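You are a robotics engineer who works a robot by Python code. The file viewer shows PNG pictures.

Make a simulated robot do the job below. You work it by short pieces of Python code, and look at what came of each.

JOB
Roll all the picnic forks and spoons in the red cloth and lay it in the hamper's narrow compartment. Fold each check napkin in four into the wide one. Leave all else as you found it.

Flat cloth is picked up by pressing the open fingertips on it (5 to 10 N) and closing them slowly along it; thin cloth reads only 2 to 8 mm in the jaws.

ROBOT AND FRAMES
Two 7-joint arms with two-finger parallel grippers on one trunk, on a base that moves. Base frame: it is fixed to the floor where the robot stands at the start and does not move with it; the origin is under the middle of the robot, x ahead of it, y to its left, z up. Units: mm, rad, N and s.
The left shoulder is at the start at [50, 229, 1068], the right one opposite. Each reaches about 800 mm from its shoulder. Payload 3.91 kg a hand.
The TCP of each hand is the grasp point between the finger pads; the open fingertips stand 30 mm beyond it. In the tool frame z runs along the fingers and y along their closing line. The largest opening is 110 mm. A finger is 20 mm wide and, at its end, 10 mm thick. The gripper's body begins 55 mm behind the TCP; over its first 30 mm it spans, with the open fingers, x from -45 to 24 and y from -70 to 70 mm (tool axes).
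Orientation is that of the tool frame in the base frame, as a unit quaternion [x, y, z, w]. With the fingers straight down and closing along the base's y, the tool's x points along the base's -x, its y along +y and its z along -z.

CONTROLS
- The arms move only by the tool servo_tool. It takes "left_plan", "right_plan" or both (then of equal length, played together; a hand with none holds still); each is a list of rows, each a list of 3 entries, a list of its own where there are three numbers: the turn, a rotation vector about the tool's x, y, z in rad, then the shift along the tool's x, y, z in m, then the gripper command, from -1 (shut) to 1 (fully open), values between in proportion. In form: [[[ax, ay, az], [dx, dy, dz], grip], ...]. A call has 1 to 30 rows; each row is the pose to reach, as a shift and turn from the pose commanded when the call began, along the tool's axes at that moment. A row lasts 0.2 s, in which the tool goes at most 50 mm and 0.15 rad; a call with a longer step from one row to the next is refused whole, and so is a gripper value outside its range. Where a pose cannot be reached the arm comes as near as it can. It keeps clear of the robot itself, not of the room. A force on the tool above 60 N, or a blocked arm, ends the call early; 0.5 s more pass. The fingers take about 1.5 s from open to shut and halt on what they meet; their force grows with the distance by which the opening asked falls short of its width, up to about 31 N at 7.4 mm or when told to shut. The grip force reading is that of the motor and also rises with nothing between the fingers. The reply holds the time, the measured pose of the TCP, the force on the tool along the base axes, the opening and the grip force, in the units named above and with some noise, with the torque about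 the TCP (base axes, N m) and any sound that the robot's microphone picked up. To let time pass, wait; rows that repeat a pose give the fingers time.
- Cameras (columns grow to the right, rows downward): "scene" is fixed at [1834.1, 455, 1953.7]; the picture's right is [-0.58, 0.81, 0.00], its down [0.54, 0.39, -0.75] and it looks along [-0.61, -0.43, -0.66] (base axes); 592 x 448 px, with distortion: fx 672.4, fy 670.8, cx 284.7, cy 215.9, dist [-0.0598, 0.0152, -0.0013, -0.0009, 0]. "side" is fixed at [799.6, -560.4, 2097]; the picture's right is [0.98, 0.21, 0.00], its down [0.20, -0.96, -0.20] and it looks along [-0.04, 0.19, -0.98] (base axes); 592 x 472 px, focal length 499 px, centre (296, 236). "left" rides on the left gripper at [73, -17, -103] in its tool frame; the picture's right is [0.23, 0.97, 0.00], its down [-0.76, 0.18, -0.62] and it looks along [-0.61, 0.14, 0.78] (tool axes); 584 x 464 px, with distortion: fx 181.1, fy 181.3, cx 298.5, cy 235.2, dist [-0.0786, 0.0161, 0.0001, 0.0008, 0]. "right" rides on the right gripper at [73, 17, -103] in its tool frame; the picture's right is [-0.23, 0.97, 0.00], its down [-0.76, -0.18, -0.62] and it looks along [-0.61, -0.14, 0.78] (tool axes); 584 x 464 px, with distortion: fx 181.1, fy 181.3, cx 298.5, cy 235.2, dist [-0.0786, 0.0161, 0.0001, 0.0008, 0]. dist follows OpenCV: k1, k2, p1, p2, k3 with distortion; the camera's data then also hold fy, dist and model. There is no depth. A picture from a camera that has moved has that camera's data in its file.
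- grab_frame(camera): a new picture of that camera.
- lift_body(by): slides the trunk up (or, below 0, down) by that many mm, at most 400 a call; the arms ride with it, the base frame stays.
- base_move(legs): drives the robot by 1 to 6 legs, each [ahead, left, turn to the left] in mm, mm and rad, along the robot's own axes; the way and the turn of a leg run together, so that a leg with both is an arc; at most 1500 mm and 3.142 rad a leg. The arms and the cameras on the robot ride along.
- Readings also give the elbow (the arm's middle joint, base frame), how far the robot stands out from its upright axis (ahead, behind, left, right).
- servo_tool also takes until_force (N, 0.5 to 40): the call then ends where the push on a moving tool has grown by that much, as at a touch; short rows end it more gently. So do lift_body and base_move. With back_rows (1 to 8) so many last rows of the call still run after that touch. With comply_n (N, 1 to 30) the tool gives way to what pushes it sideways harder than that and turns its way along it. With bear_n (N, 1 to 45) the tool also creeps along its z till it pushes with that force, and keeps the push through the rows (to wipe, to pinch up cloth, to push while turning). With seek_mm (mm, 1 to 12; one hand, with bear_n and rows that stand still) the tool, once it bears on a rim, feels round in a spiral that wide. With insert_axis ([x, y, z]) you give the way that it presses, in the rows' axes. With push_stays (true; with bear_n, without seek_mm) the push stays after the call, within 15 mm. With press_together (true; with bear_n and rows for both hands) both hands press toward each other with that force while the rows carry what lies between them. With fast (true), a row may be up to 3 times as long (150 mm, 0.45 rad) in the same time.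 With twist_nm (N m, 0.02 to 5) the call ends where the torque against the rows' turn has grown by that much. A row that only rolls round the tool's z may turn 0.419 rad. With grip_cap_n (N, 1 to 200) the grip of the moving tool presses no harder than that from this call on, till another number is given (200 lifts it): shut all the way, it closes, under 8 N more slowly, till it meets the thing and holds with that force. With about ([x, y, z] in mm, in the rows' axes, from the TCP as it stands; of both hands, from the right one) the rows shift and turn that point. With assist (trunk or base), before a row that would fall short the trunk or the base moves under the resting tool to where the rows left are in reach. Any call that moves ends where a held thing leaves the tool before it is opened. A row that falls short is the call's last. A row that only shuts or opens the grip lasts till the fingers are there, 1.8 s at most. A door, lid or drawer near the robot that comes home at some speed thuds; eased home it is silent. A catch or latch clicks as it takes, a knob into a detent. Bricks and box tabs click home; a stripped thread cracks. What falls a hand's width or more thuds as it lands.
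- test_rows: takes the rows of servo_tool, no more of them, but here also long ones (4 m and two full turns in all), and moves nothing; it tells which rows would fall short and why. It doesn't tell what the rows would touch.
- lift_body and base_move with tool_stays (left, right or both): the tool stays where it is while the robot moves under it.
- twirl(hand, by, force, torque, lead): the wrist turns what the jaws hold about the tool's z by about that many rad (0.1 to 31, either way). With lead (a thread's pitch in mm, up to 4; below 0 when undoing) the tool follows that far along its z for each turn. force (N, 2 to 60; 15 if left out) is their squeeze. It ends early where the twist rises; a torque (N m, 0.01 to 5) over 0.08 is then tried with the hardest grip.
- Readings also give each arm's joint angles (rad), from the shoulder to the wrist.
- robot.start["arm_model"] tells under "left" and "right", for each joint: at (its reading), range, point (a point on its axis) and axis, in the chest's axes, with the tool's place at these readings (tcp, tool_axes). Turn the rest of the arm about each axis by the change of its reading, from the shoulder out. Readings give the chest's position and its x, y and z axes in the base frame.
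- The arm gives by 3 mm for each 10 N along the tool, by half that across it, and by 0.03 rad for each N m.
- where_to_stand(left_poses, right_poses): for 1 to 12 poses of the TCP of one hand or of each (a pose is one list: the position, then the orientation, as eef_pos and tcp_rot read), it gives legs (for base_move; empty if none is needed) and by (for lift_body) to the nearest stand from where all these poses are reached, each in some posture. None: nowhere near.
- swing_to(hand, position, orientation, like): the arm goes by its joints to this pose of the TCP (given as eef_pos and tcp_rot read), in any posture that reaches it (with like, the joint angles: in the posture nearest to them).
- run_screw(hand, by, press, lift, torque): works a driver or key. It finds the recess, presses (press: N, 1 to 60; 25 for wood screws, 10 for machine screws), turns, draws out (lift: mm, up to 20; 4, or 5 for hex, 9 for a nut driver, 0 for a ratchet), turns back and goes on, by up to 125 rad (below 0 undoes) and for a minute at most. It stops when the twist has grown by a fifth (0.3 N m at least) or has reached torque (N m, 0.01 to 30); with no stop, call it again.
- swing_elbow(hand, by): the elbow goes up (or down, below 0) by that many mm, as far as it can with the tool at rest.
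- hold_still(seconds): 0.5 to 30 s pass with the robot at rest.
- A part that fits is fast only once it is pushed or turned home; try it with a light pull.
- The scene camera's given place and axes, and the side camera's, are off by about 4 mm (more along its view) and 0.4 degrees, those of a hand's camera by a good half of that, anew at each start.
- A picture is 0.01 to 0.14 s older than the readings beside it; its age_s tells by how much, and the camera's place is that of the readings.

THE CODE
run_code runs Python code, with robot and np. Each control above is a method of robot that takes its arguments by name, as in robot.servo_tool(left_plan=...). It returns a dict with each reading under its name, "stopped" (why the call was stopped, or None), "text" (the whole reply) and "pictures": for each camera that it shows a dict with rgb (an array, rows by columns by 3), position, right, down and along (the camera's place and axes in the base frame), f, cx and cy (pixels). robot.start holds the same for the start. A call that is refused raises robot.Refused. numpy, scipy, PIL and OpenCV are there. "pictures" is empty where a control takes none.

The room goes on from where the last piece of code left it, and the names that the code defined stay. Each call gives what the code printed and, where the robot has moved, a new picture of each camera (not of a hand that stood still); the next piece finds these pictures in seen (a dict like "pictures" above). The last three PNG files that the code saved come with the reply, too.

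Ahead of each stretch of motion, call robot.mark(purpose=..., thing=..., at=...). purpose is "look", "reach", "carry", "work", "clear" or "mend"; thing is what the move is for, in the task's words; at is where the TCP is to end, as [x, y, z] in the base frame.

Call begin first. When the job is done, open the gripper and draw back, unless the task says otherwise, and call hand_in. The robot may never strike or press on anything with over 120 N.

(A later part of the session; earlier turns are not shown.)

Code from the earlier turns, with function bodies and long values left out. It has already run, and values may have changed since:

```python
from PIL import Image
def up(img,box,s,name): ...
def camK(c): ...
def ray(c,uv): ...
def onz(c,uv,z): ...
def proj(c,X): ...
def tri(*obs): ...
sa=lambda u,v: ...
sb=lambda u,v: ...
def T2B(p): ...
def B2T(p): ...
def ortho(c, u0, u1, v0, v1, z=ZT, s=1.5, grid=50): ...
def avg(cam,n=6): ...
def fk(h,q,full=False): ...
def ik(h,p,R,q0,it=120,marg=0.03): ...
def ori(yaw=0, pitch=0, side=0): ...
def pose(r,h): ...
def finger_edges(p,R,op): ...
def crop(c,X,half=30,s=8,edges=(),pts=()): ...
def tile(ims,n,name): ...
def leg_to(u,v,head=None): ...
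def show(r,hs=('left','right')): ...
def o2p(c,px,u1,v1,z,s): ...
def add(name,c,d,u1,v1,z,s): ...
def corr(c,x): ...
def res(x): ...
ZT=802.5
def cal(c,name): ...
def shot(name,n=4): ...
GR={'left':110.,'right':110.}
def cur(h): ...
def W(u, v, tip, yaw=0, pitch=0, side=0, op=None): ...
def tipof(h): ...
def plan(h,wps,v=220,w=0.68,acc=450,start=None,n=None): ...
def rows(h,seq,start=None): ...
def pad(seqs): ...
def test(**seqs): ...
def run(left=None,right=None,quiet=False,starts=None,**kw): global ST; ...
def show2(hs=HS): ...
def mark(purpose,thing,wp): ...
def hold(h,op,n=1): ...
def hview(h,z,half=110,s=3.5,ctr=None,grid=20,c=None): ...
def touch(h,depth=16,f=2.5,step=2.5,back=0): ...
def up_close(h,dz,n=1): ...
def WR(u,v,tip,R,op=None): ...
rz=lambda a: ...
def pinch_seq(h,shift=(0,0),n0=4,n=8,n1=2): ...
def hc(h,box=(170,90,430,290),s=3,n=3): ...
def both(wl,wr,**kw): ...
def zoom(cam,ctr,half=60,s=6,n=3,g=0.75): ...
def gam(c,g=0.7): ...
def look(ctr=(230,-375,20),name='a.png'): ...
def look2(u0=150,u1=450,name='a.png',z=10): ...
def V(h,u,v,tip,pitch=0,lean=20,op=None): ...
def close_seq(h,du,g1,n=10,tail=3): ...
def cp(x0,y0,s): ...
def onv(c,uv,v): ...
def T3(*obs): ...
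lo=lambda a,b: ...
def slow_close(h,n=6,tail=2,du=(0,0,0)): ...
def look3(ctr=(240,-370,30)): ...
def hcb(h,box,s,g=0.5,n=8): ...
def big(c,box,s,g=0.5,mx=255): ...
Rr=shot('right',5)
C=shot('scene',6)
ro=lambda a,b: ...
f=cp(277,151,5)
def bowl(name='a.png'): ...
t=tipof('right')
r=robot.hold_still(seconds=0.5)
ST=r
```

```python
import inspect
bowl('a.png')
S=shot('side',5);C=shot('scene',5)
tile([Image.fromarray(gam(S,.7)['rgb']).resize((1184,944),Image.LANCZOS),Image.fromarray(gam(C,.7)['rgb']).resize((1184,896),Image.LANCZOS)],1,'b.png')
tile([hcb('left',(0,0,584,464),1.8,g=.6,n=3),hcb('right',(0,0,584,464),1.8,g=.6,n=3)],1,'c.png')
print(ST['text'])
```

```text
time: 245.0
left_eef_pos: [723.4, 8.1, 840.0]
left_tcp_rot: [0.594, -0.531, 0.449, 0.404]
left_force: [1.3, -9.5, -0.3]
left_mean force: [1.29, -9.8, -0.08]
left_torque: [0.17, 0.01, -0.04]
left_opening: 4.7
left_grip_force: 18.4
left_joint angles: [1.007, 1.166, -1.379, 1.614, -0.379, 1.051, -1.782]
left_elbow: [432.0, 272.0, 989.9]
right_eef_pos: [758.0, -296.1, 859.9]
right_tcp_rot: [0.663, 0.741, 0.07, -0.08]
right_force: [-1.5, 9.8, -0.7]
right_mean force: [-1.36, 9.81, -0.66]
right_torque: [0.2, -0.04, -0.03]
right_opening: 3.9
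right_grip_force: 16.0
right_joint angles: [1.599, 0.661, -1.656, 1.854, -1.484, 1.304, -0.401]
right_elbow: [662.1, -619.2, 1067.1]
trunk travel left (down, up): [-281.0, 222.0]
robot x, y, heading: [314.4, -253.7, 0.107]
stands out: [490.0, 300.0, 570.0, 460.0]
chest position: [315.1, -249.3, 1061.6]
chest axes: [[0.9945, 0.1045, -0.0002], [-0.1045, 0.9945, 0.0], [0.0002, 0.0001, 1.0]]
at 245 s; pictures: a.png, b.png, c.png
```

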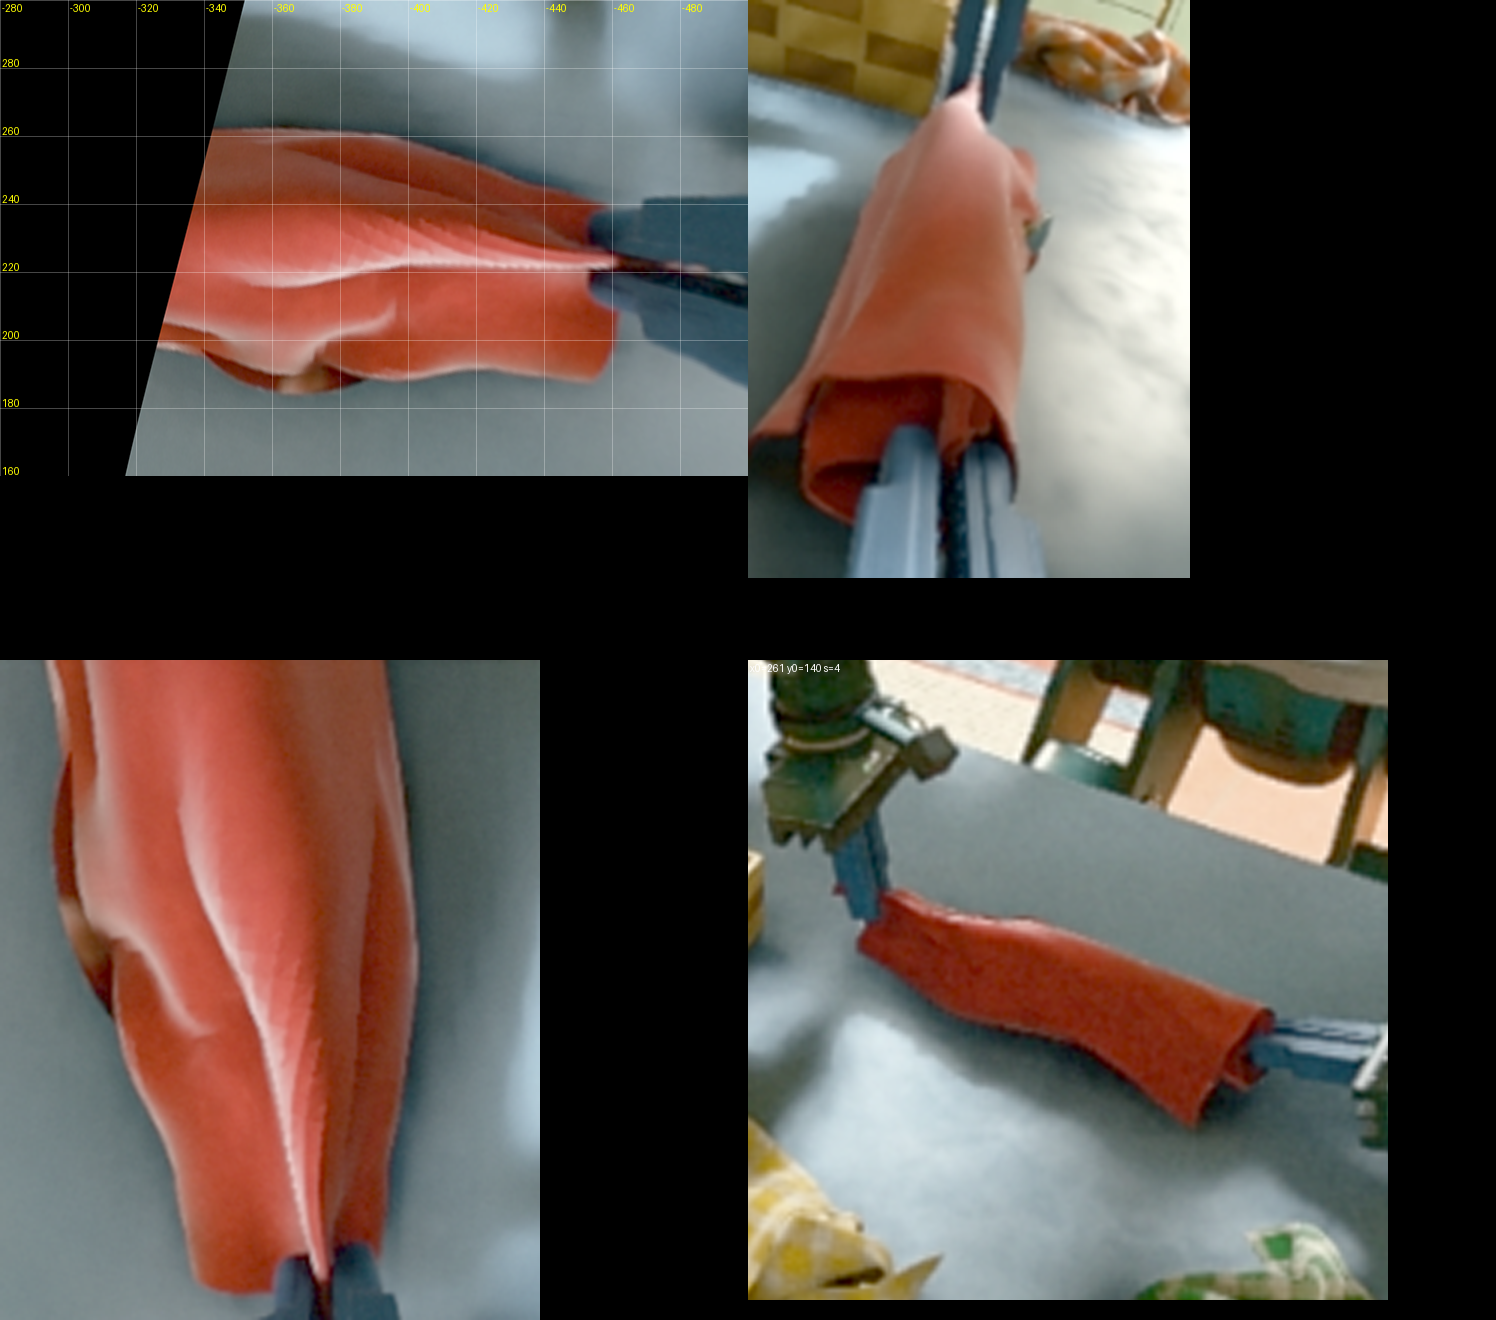

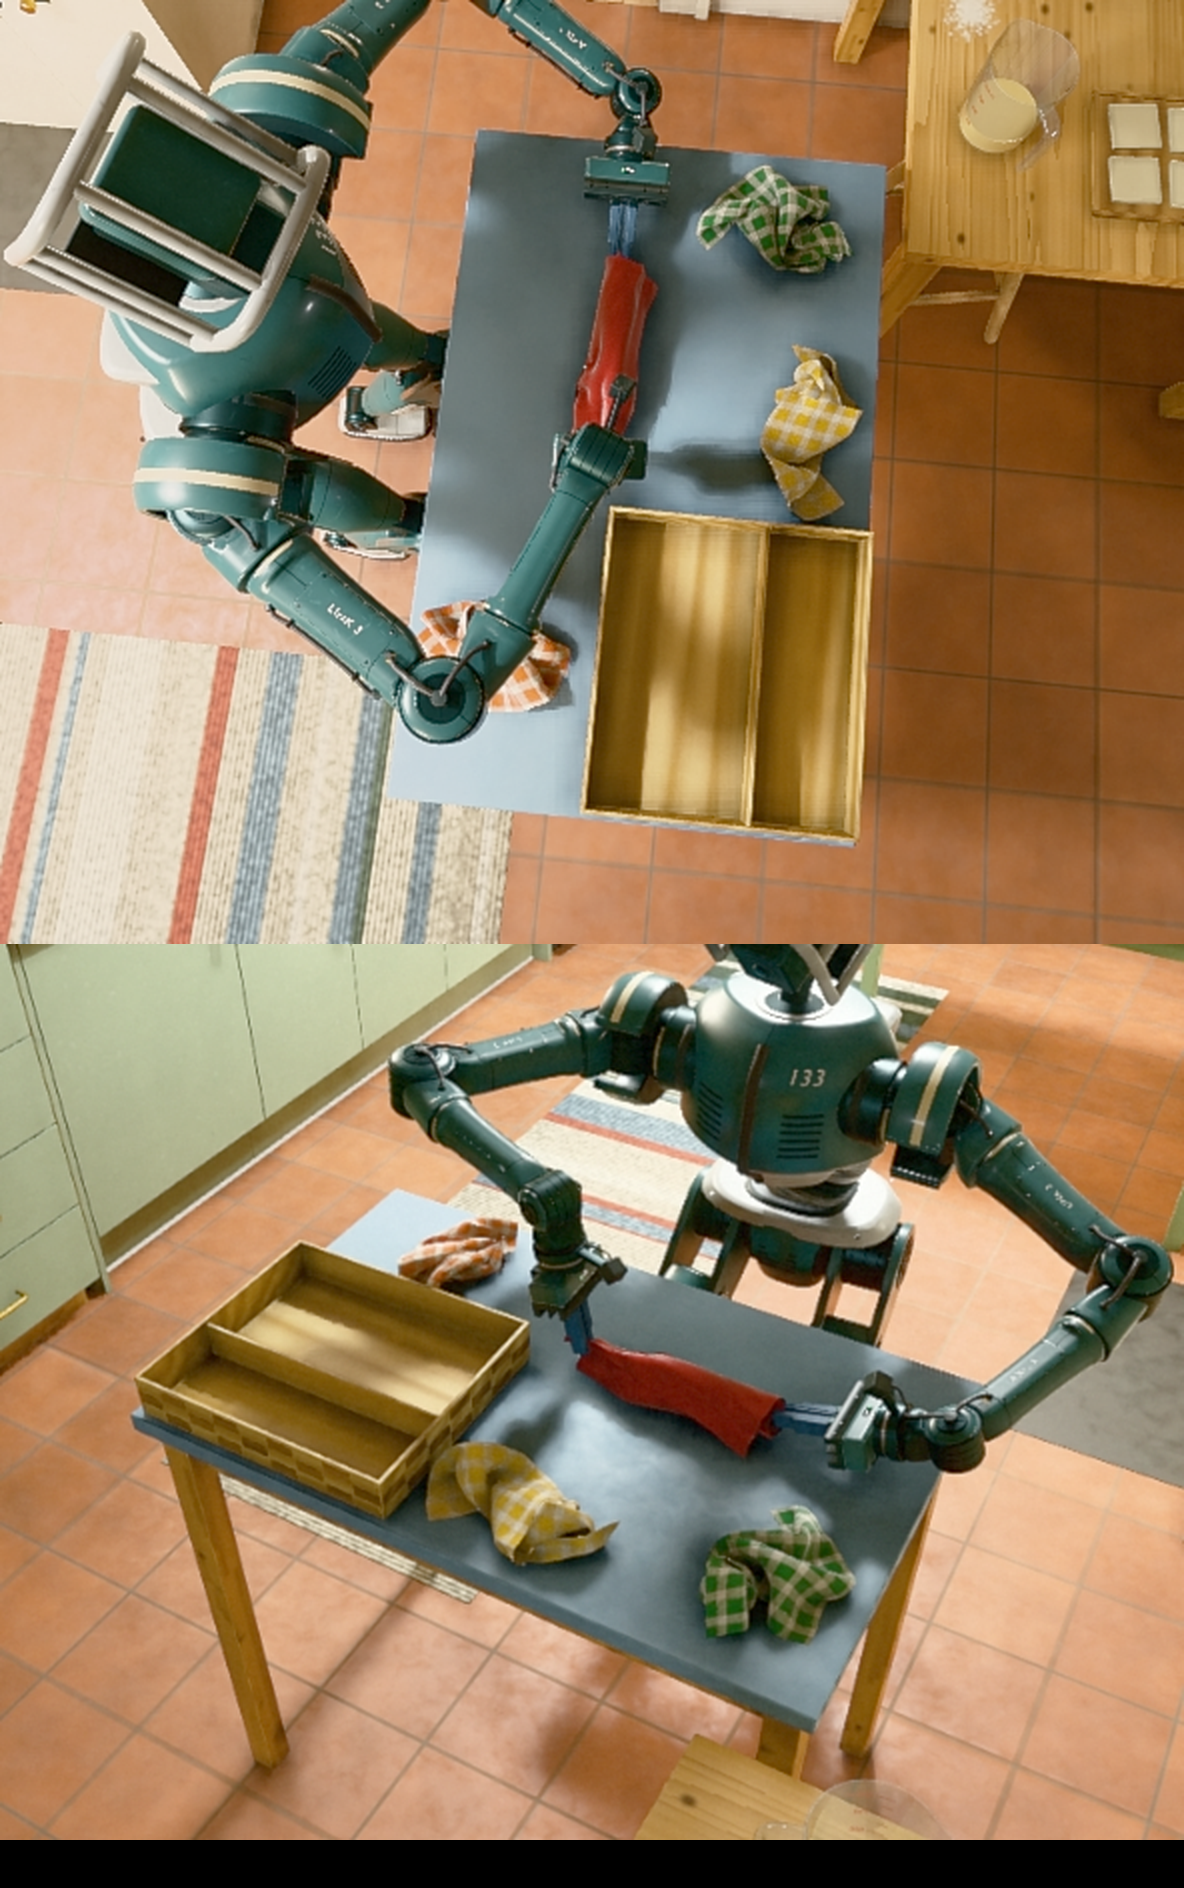

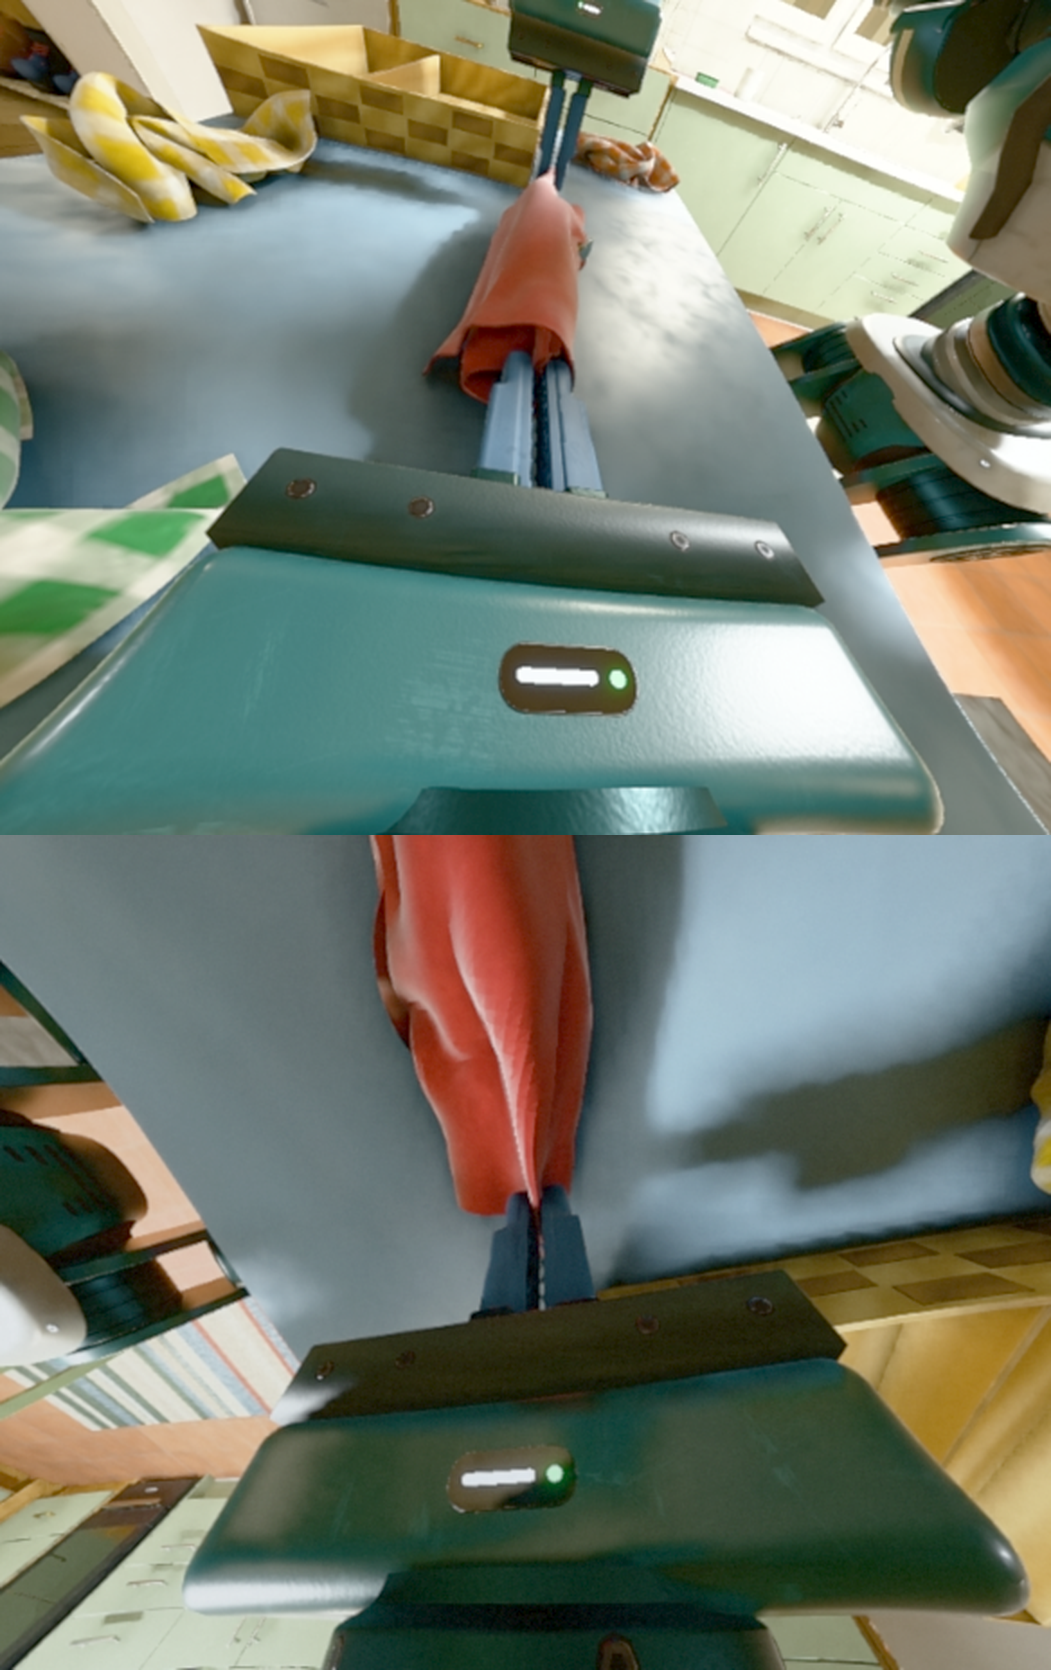

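```python
print(tipof('left'),tipof('right'),GR)
w1=V('left',222.8,-205,19,0,69,0)
s=plan('left',[w1],v=40)
s=s+[(w1[0],w1[1],22.)]*3
print(len(s)); print(test(left=s))
```

```text
[ 222.8  -190.13   29.4 ] [ 223.76 -461.06   28.08] {'left': 0.0, 'right': 0}
6
6 rows: every row is in reach
None
at 245 s; pictures: scene, side
```

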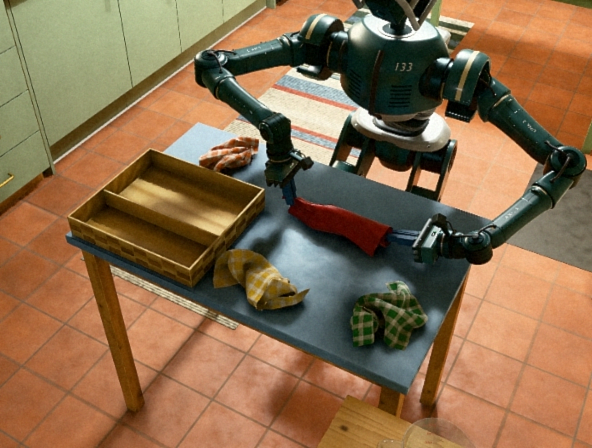

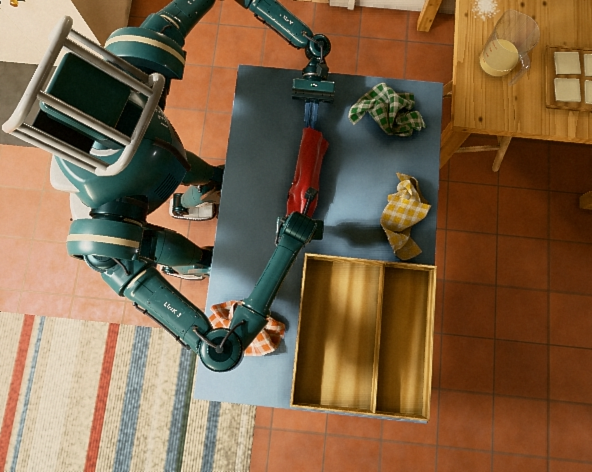

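```python
w1=V('left',222.8,-208,18,0,68,0)
s=plan('left',[w1],v=40)
s=s+[(w1[0],w1[1],22.)]*2
mark('mend','red cloth roll: free the snagged spoon',w1)
run(left=s)
bowl('a.png')
hcb('left',(240,150,370,270),8,g=0.45,n=10).save('b.png')
```

```text
t 246.3 stopped: None ["left joints allow a turn about the tool's z of: [1.396, -5.236]"]
  left tip [ 224.  -202.8   18.5] z [ 0.   -0.93 -0.37] y [-1. -0. -0.] F [ 0.3 -0.3  1.2] op 21.6 gf 0.2 q [ 1.06  1.15 -1.42  1.67 -0.51  0.97 -1.68]
at 246 s; pictures: scene, right, left, side, a.png, b.png
```

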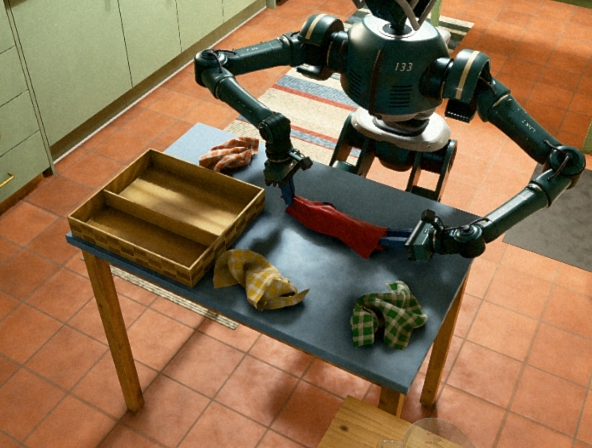

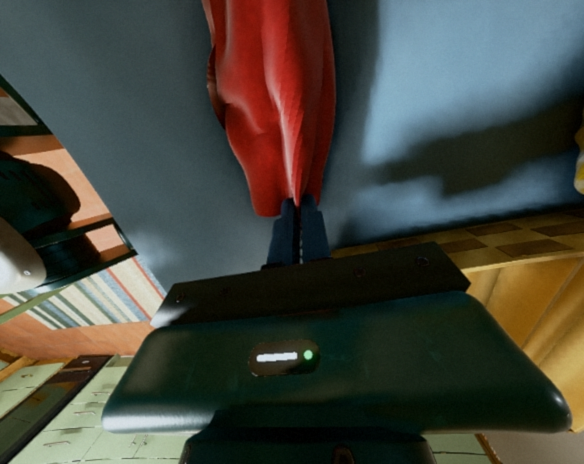

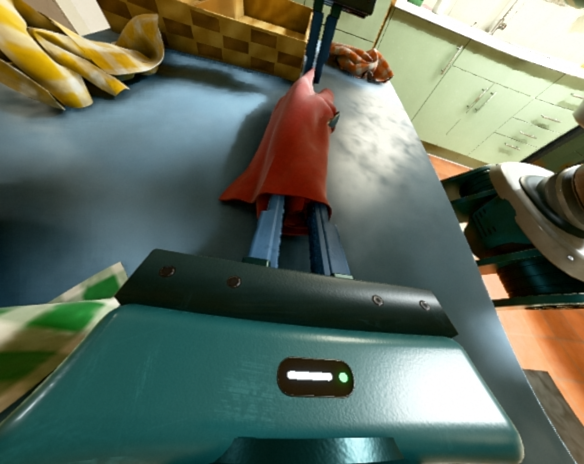

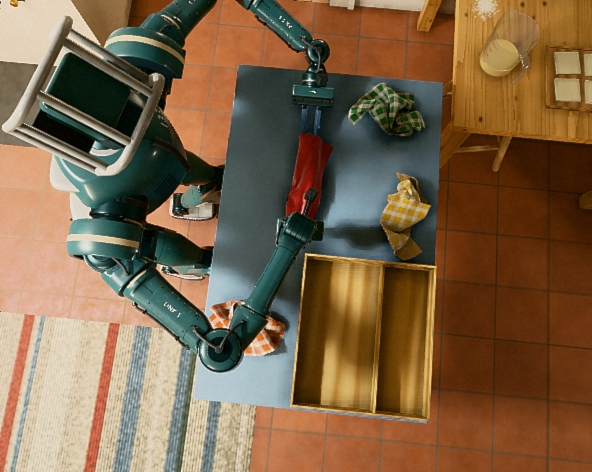

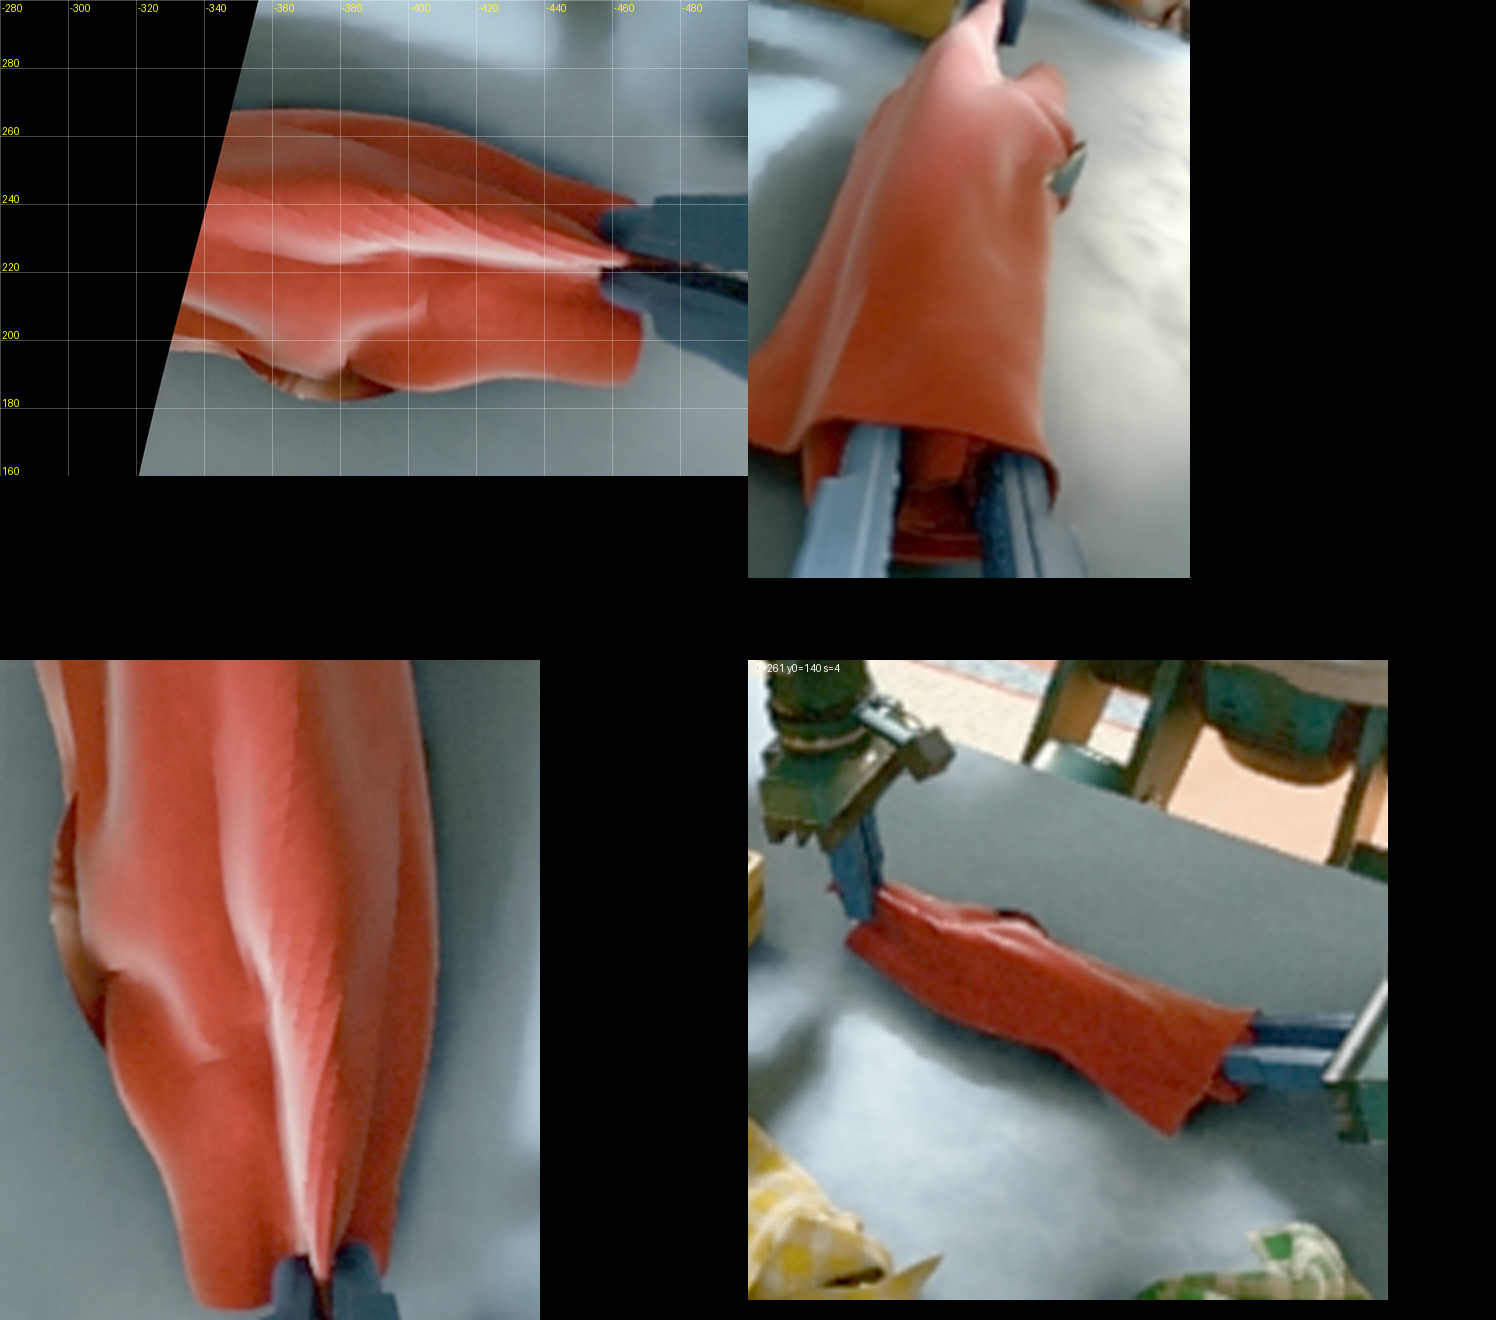

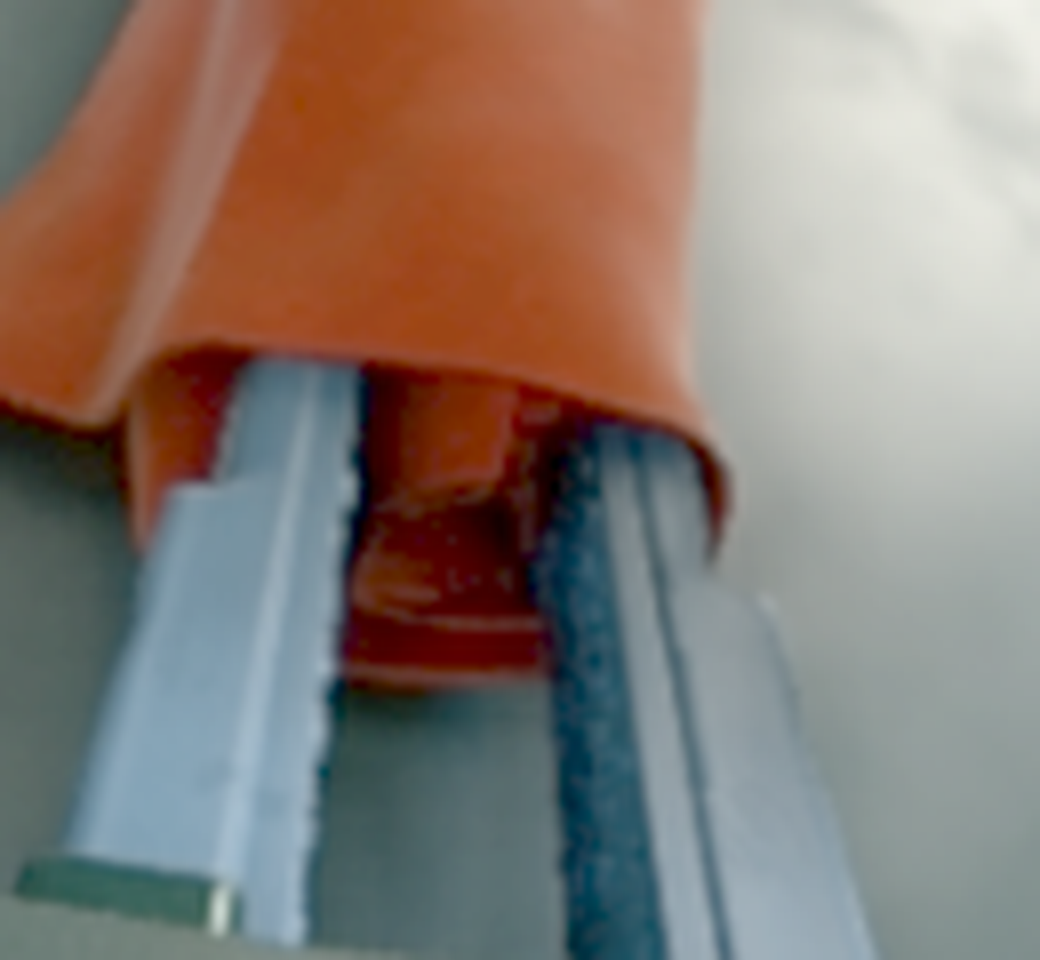

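```python
w1=V('left',222.5,-243,16,0,68,22)
s=plan('left',[w1],v=25)
mark('mend','red cloth roll: reach the snagged spoon\'s handle',w1)
run(left=s,until_force=4)
bowl('a.png')
hcb('left',(240,150,370,300),7,g=0.45,n=6).save('b.png')
```

```text
t 248.5 stopped: None ["left joints allow a turn about the tool's z of: [1.571, -5.236]"]
  left tip [ 222.2 -243.    15.8] z [-0.   -0.93 -0.38] y [-1. -0.  0.] F [-0.2  0.9  1.6] op 21.6 gf 1.0 q [ 1.07  1.09 -1.43  1.72 -0.57  0.87 -1.6 ]
at 249 s; pictures: scene, left, side, a.png, b.png
```

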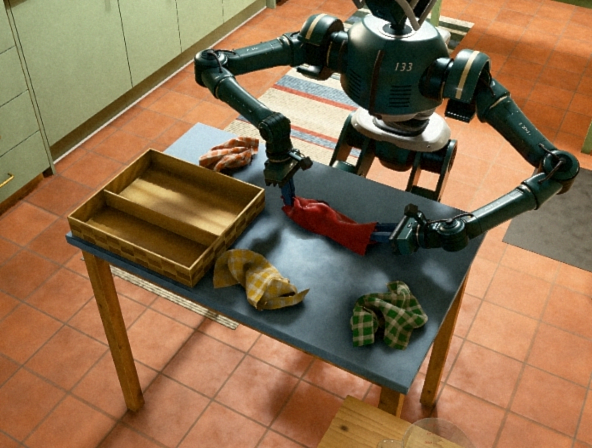

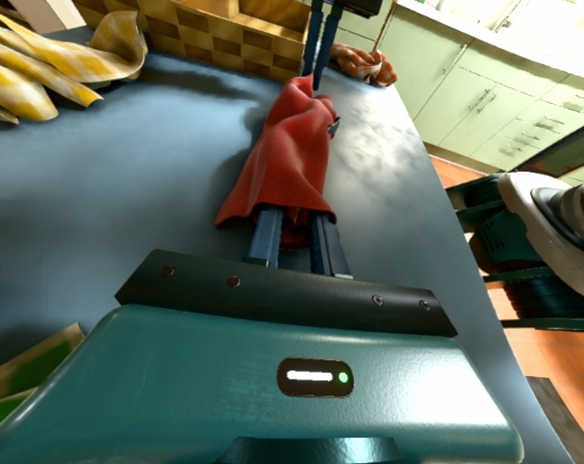

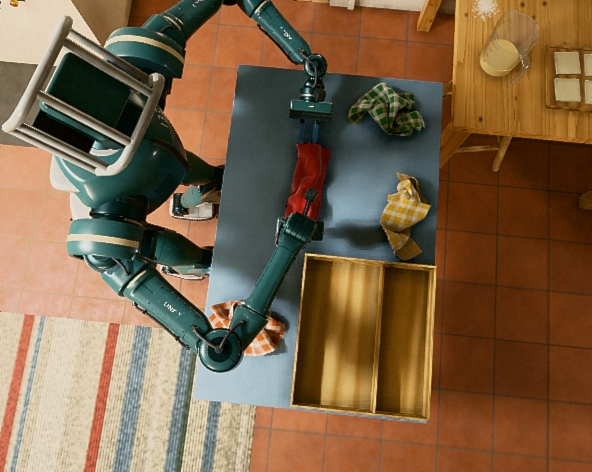

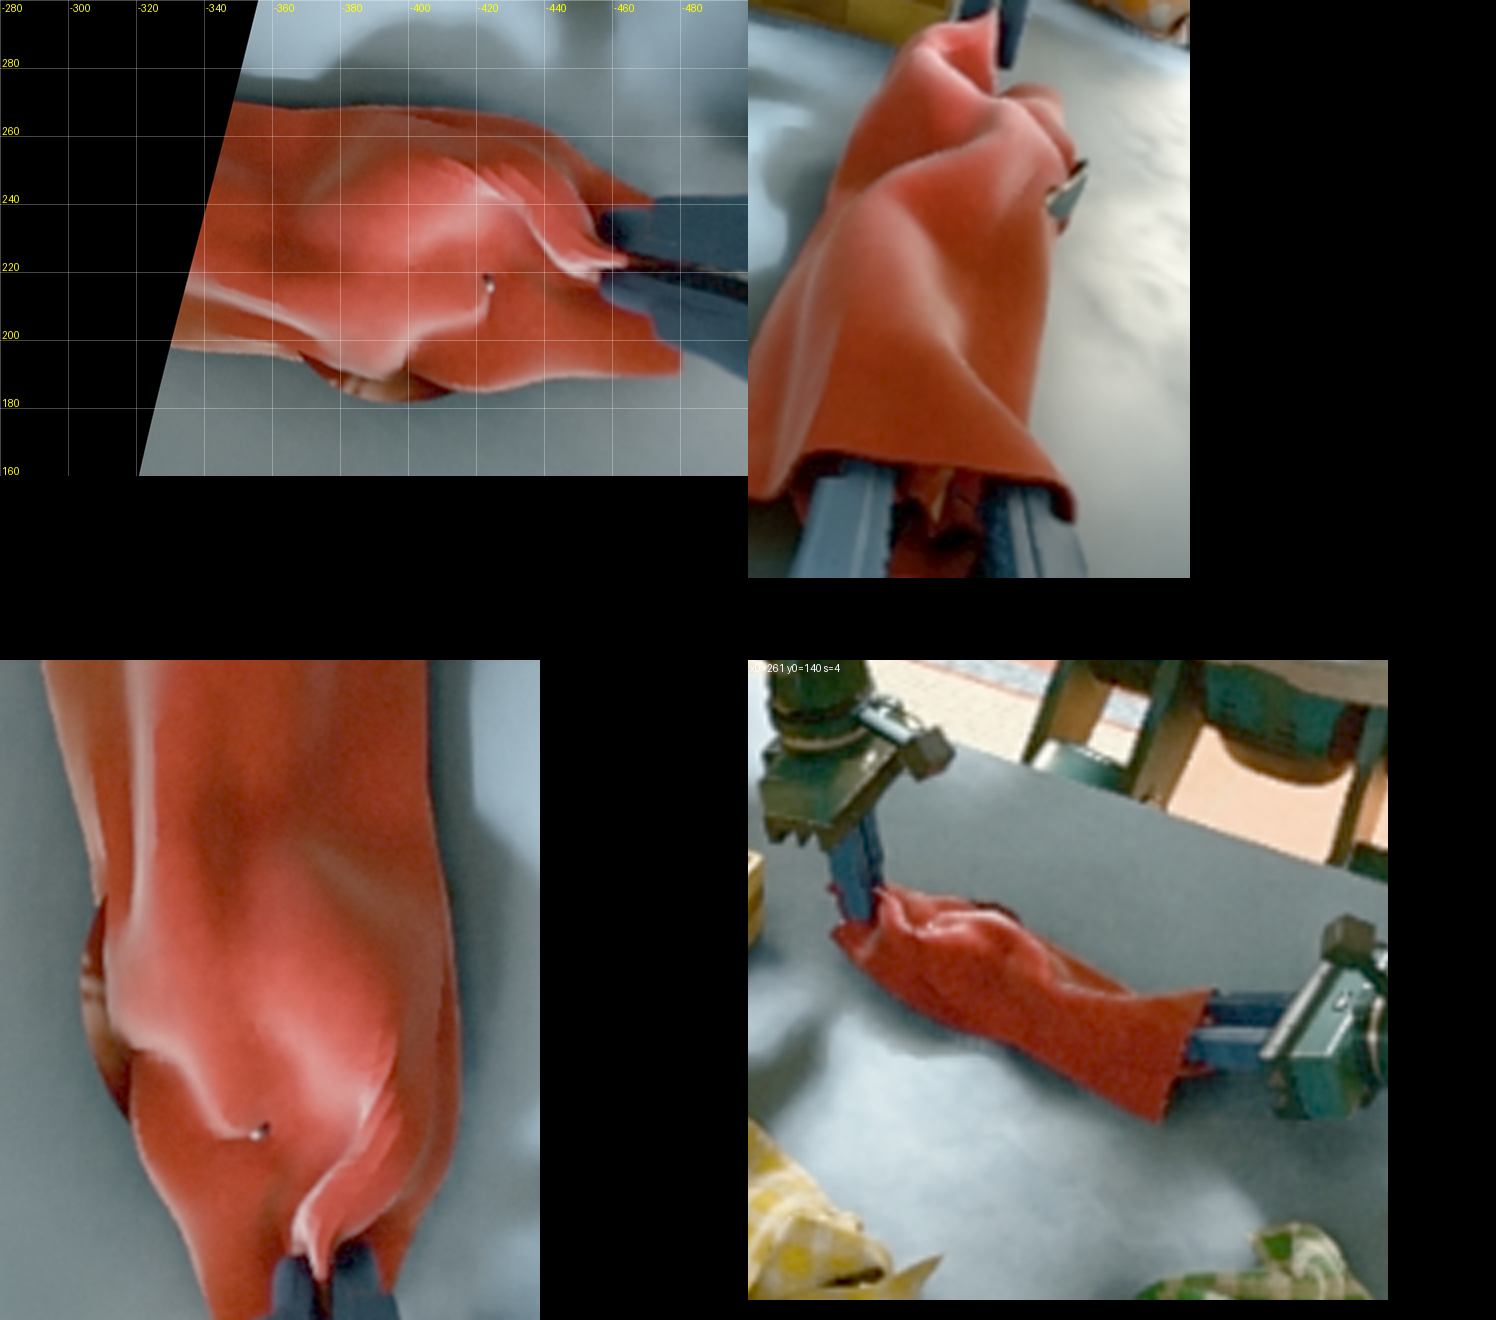

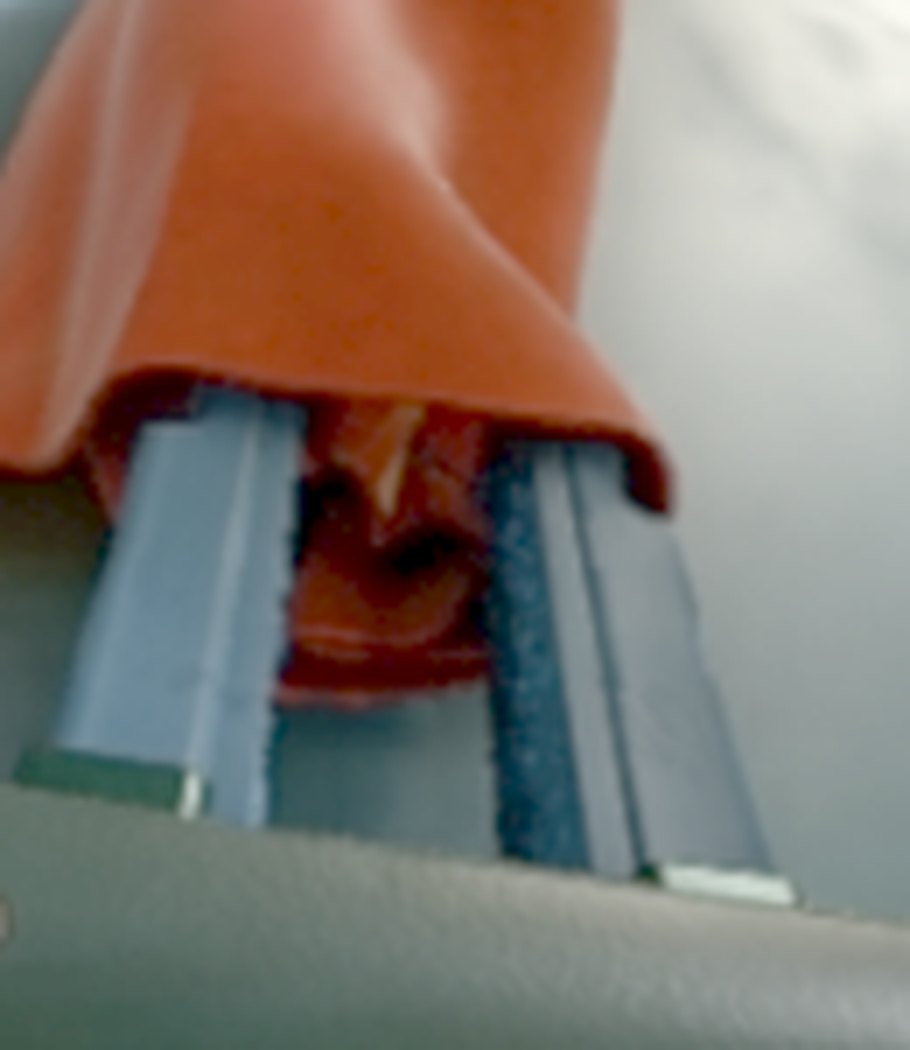

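```python
s=slow_close('left',n=6,tail=2)
mark('mend','red cloth roll: grip the snagged spoon\'s handle',s[-1])
run(left=s,grip_cap_n=14)
bowl('a.png')
hcb('left',(240,150,370,300),7,g=0.45,n=6).save('b.png')
```

```text
t 251.2 stopped: None ["left joints allow a turn about the tool's z of: [1.571, -5.236]"]
  left tip [ 222.  -243.1   16. ] z [-0.   -0.93 -0.38] y [-1. -0.  0.] F [-0.1  0.4  2. ] op 3.4 gf 16.5 q [ 1.07  1.09 -1.43  1.73 -0.57  0.87 -1.6 ]
at 252 s; pictures: scene, left, side, a.png, b.png
```

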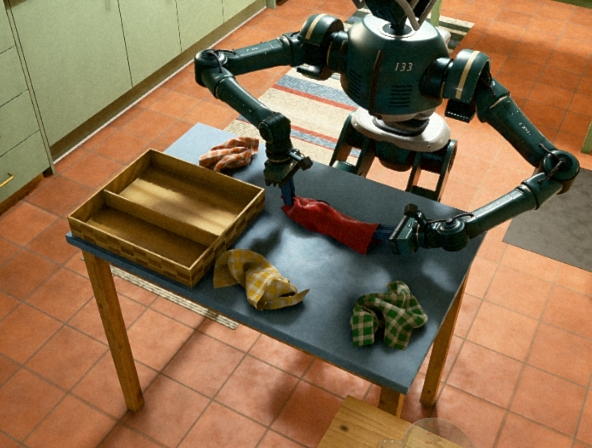

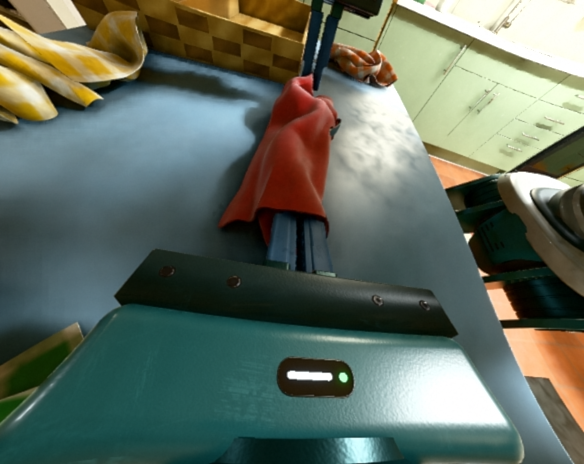

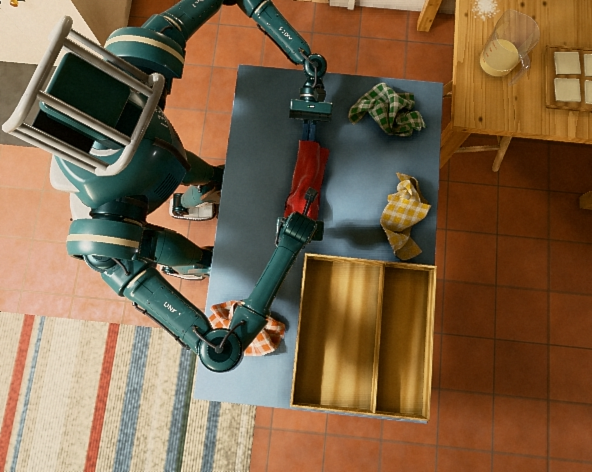

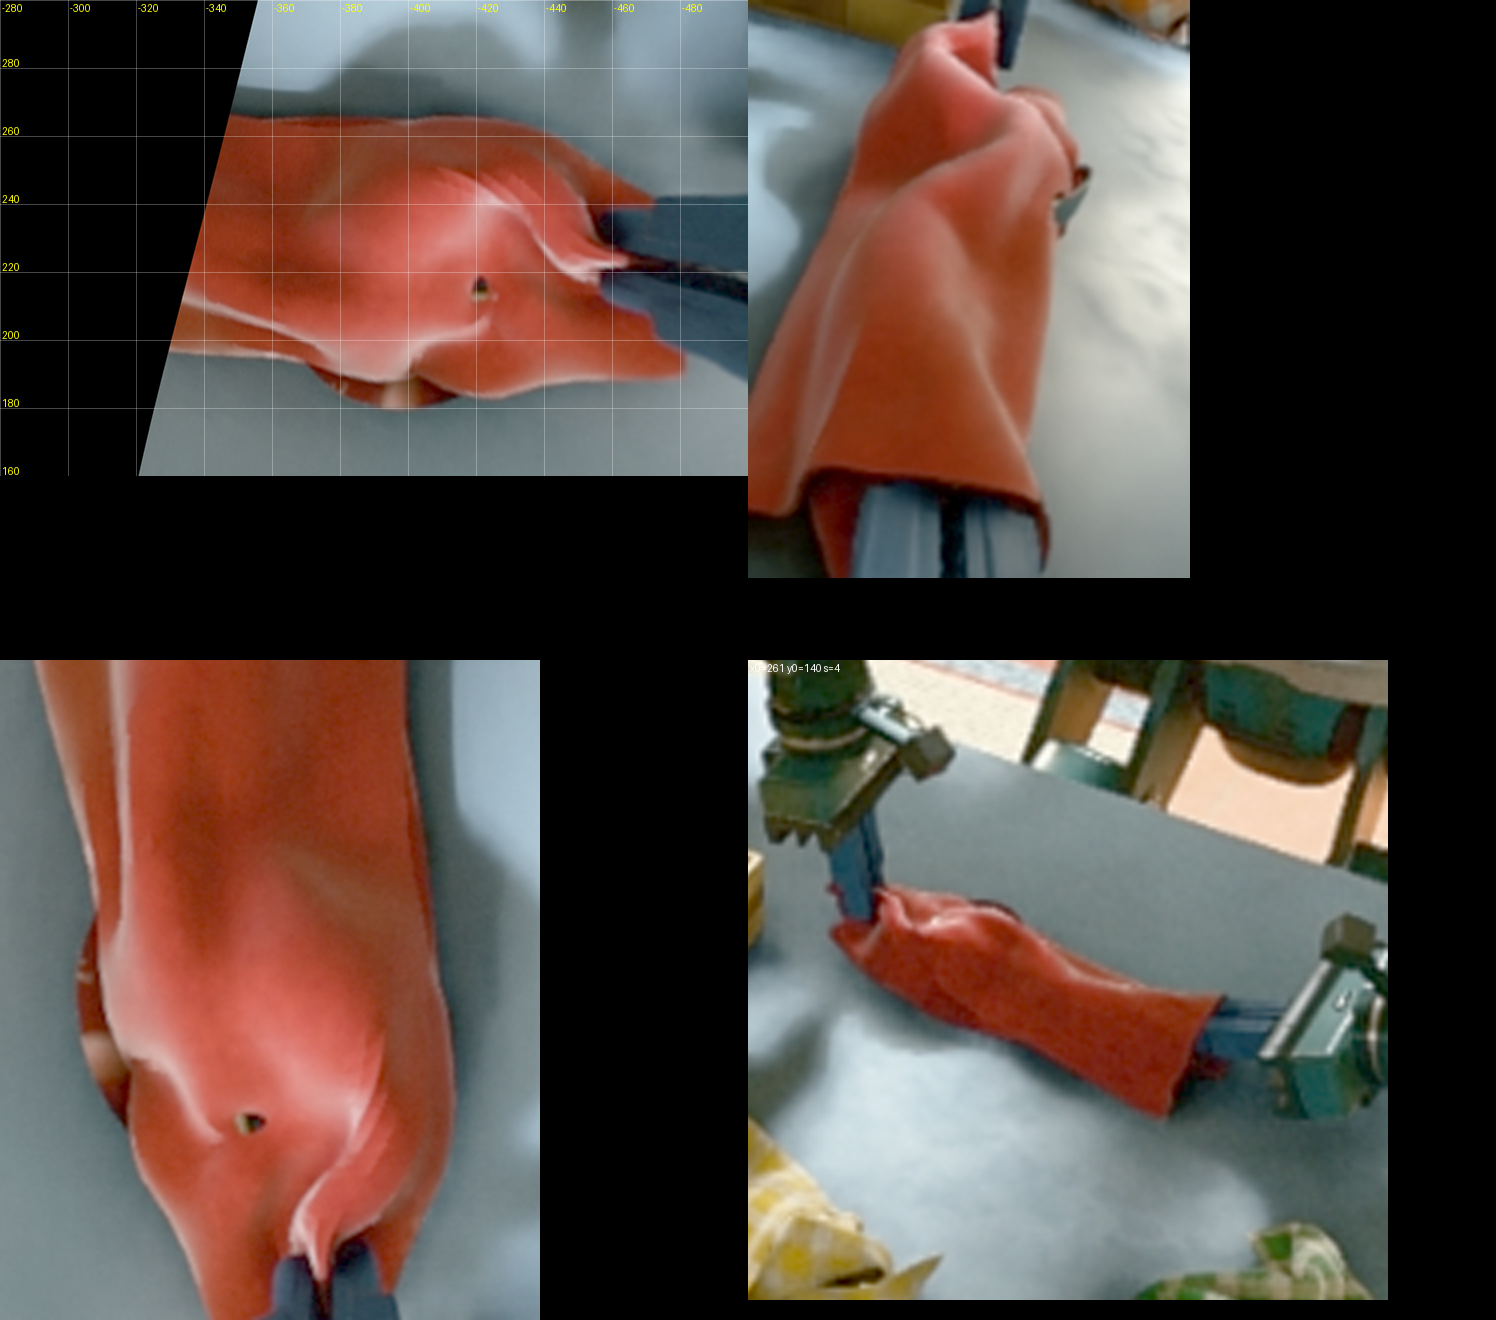

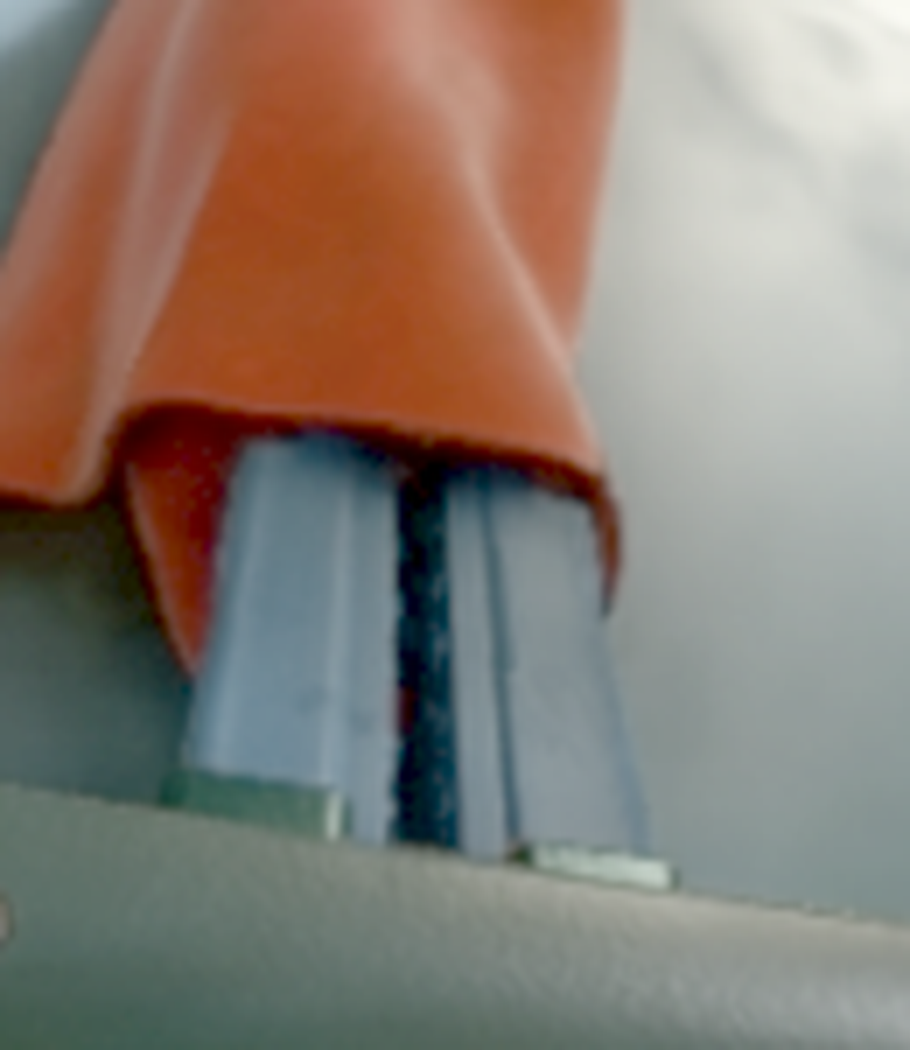

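```python
w1=V('left',222,-185,20,0,68,0)
s=plan('left',[w1],v=25)
mark('mend','red cloth roll: draw the snagged spoon back',w1)
run(left=s,until_force=8)
bowl('a.png')
hcb('left',(240,110,370,260),7,g=0.45,n=6).save('b.png')
```

```text
t 254.1 stopped: stopped in row 10 (left hand): the force on the tool changed by as much as was asked; the commanded pose now lies on the row's line, as far along as the tool got ["left joints allow a turn about the tool's z of: [1.571, -5.236]", "stopped in row 10 (left hand): the force on the tool changed by as much as was asked; the commanded pose now lies on the row's line, as far along as the tool got"]
  left tip [ 221.3 -209.    18.8] z [-0.   -0.93 -0.37] y [-1.  0.  0.] F [ 0.4 -3.1  1.2] op 3.6 gf 16.2 q [ 1.04  1.15 -1.39  1.68 -0.53  0.96 -1.65]
at 254 s; pictures: scene, right, left, side, a.png, b.png
```

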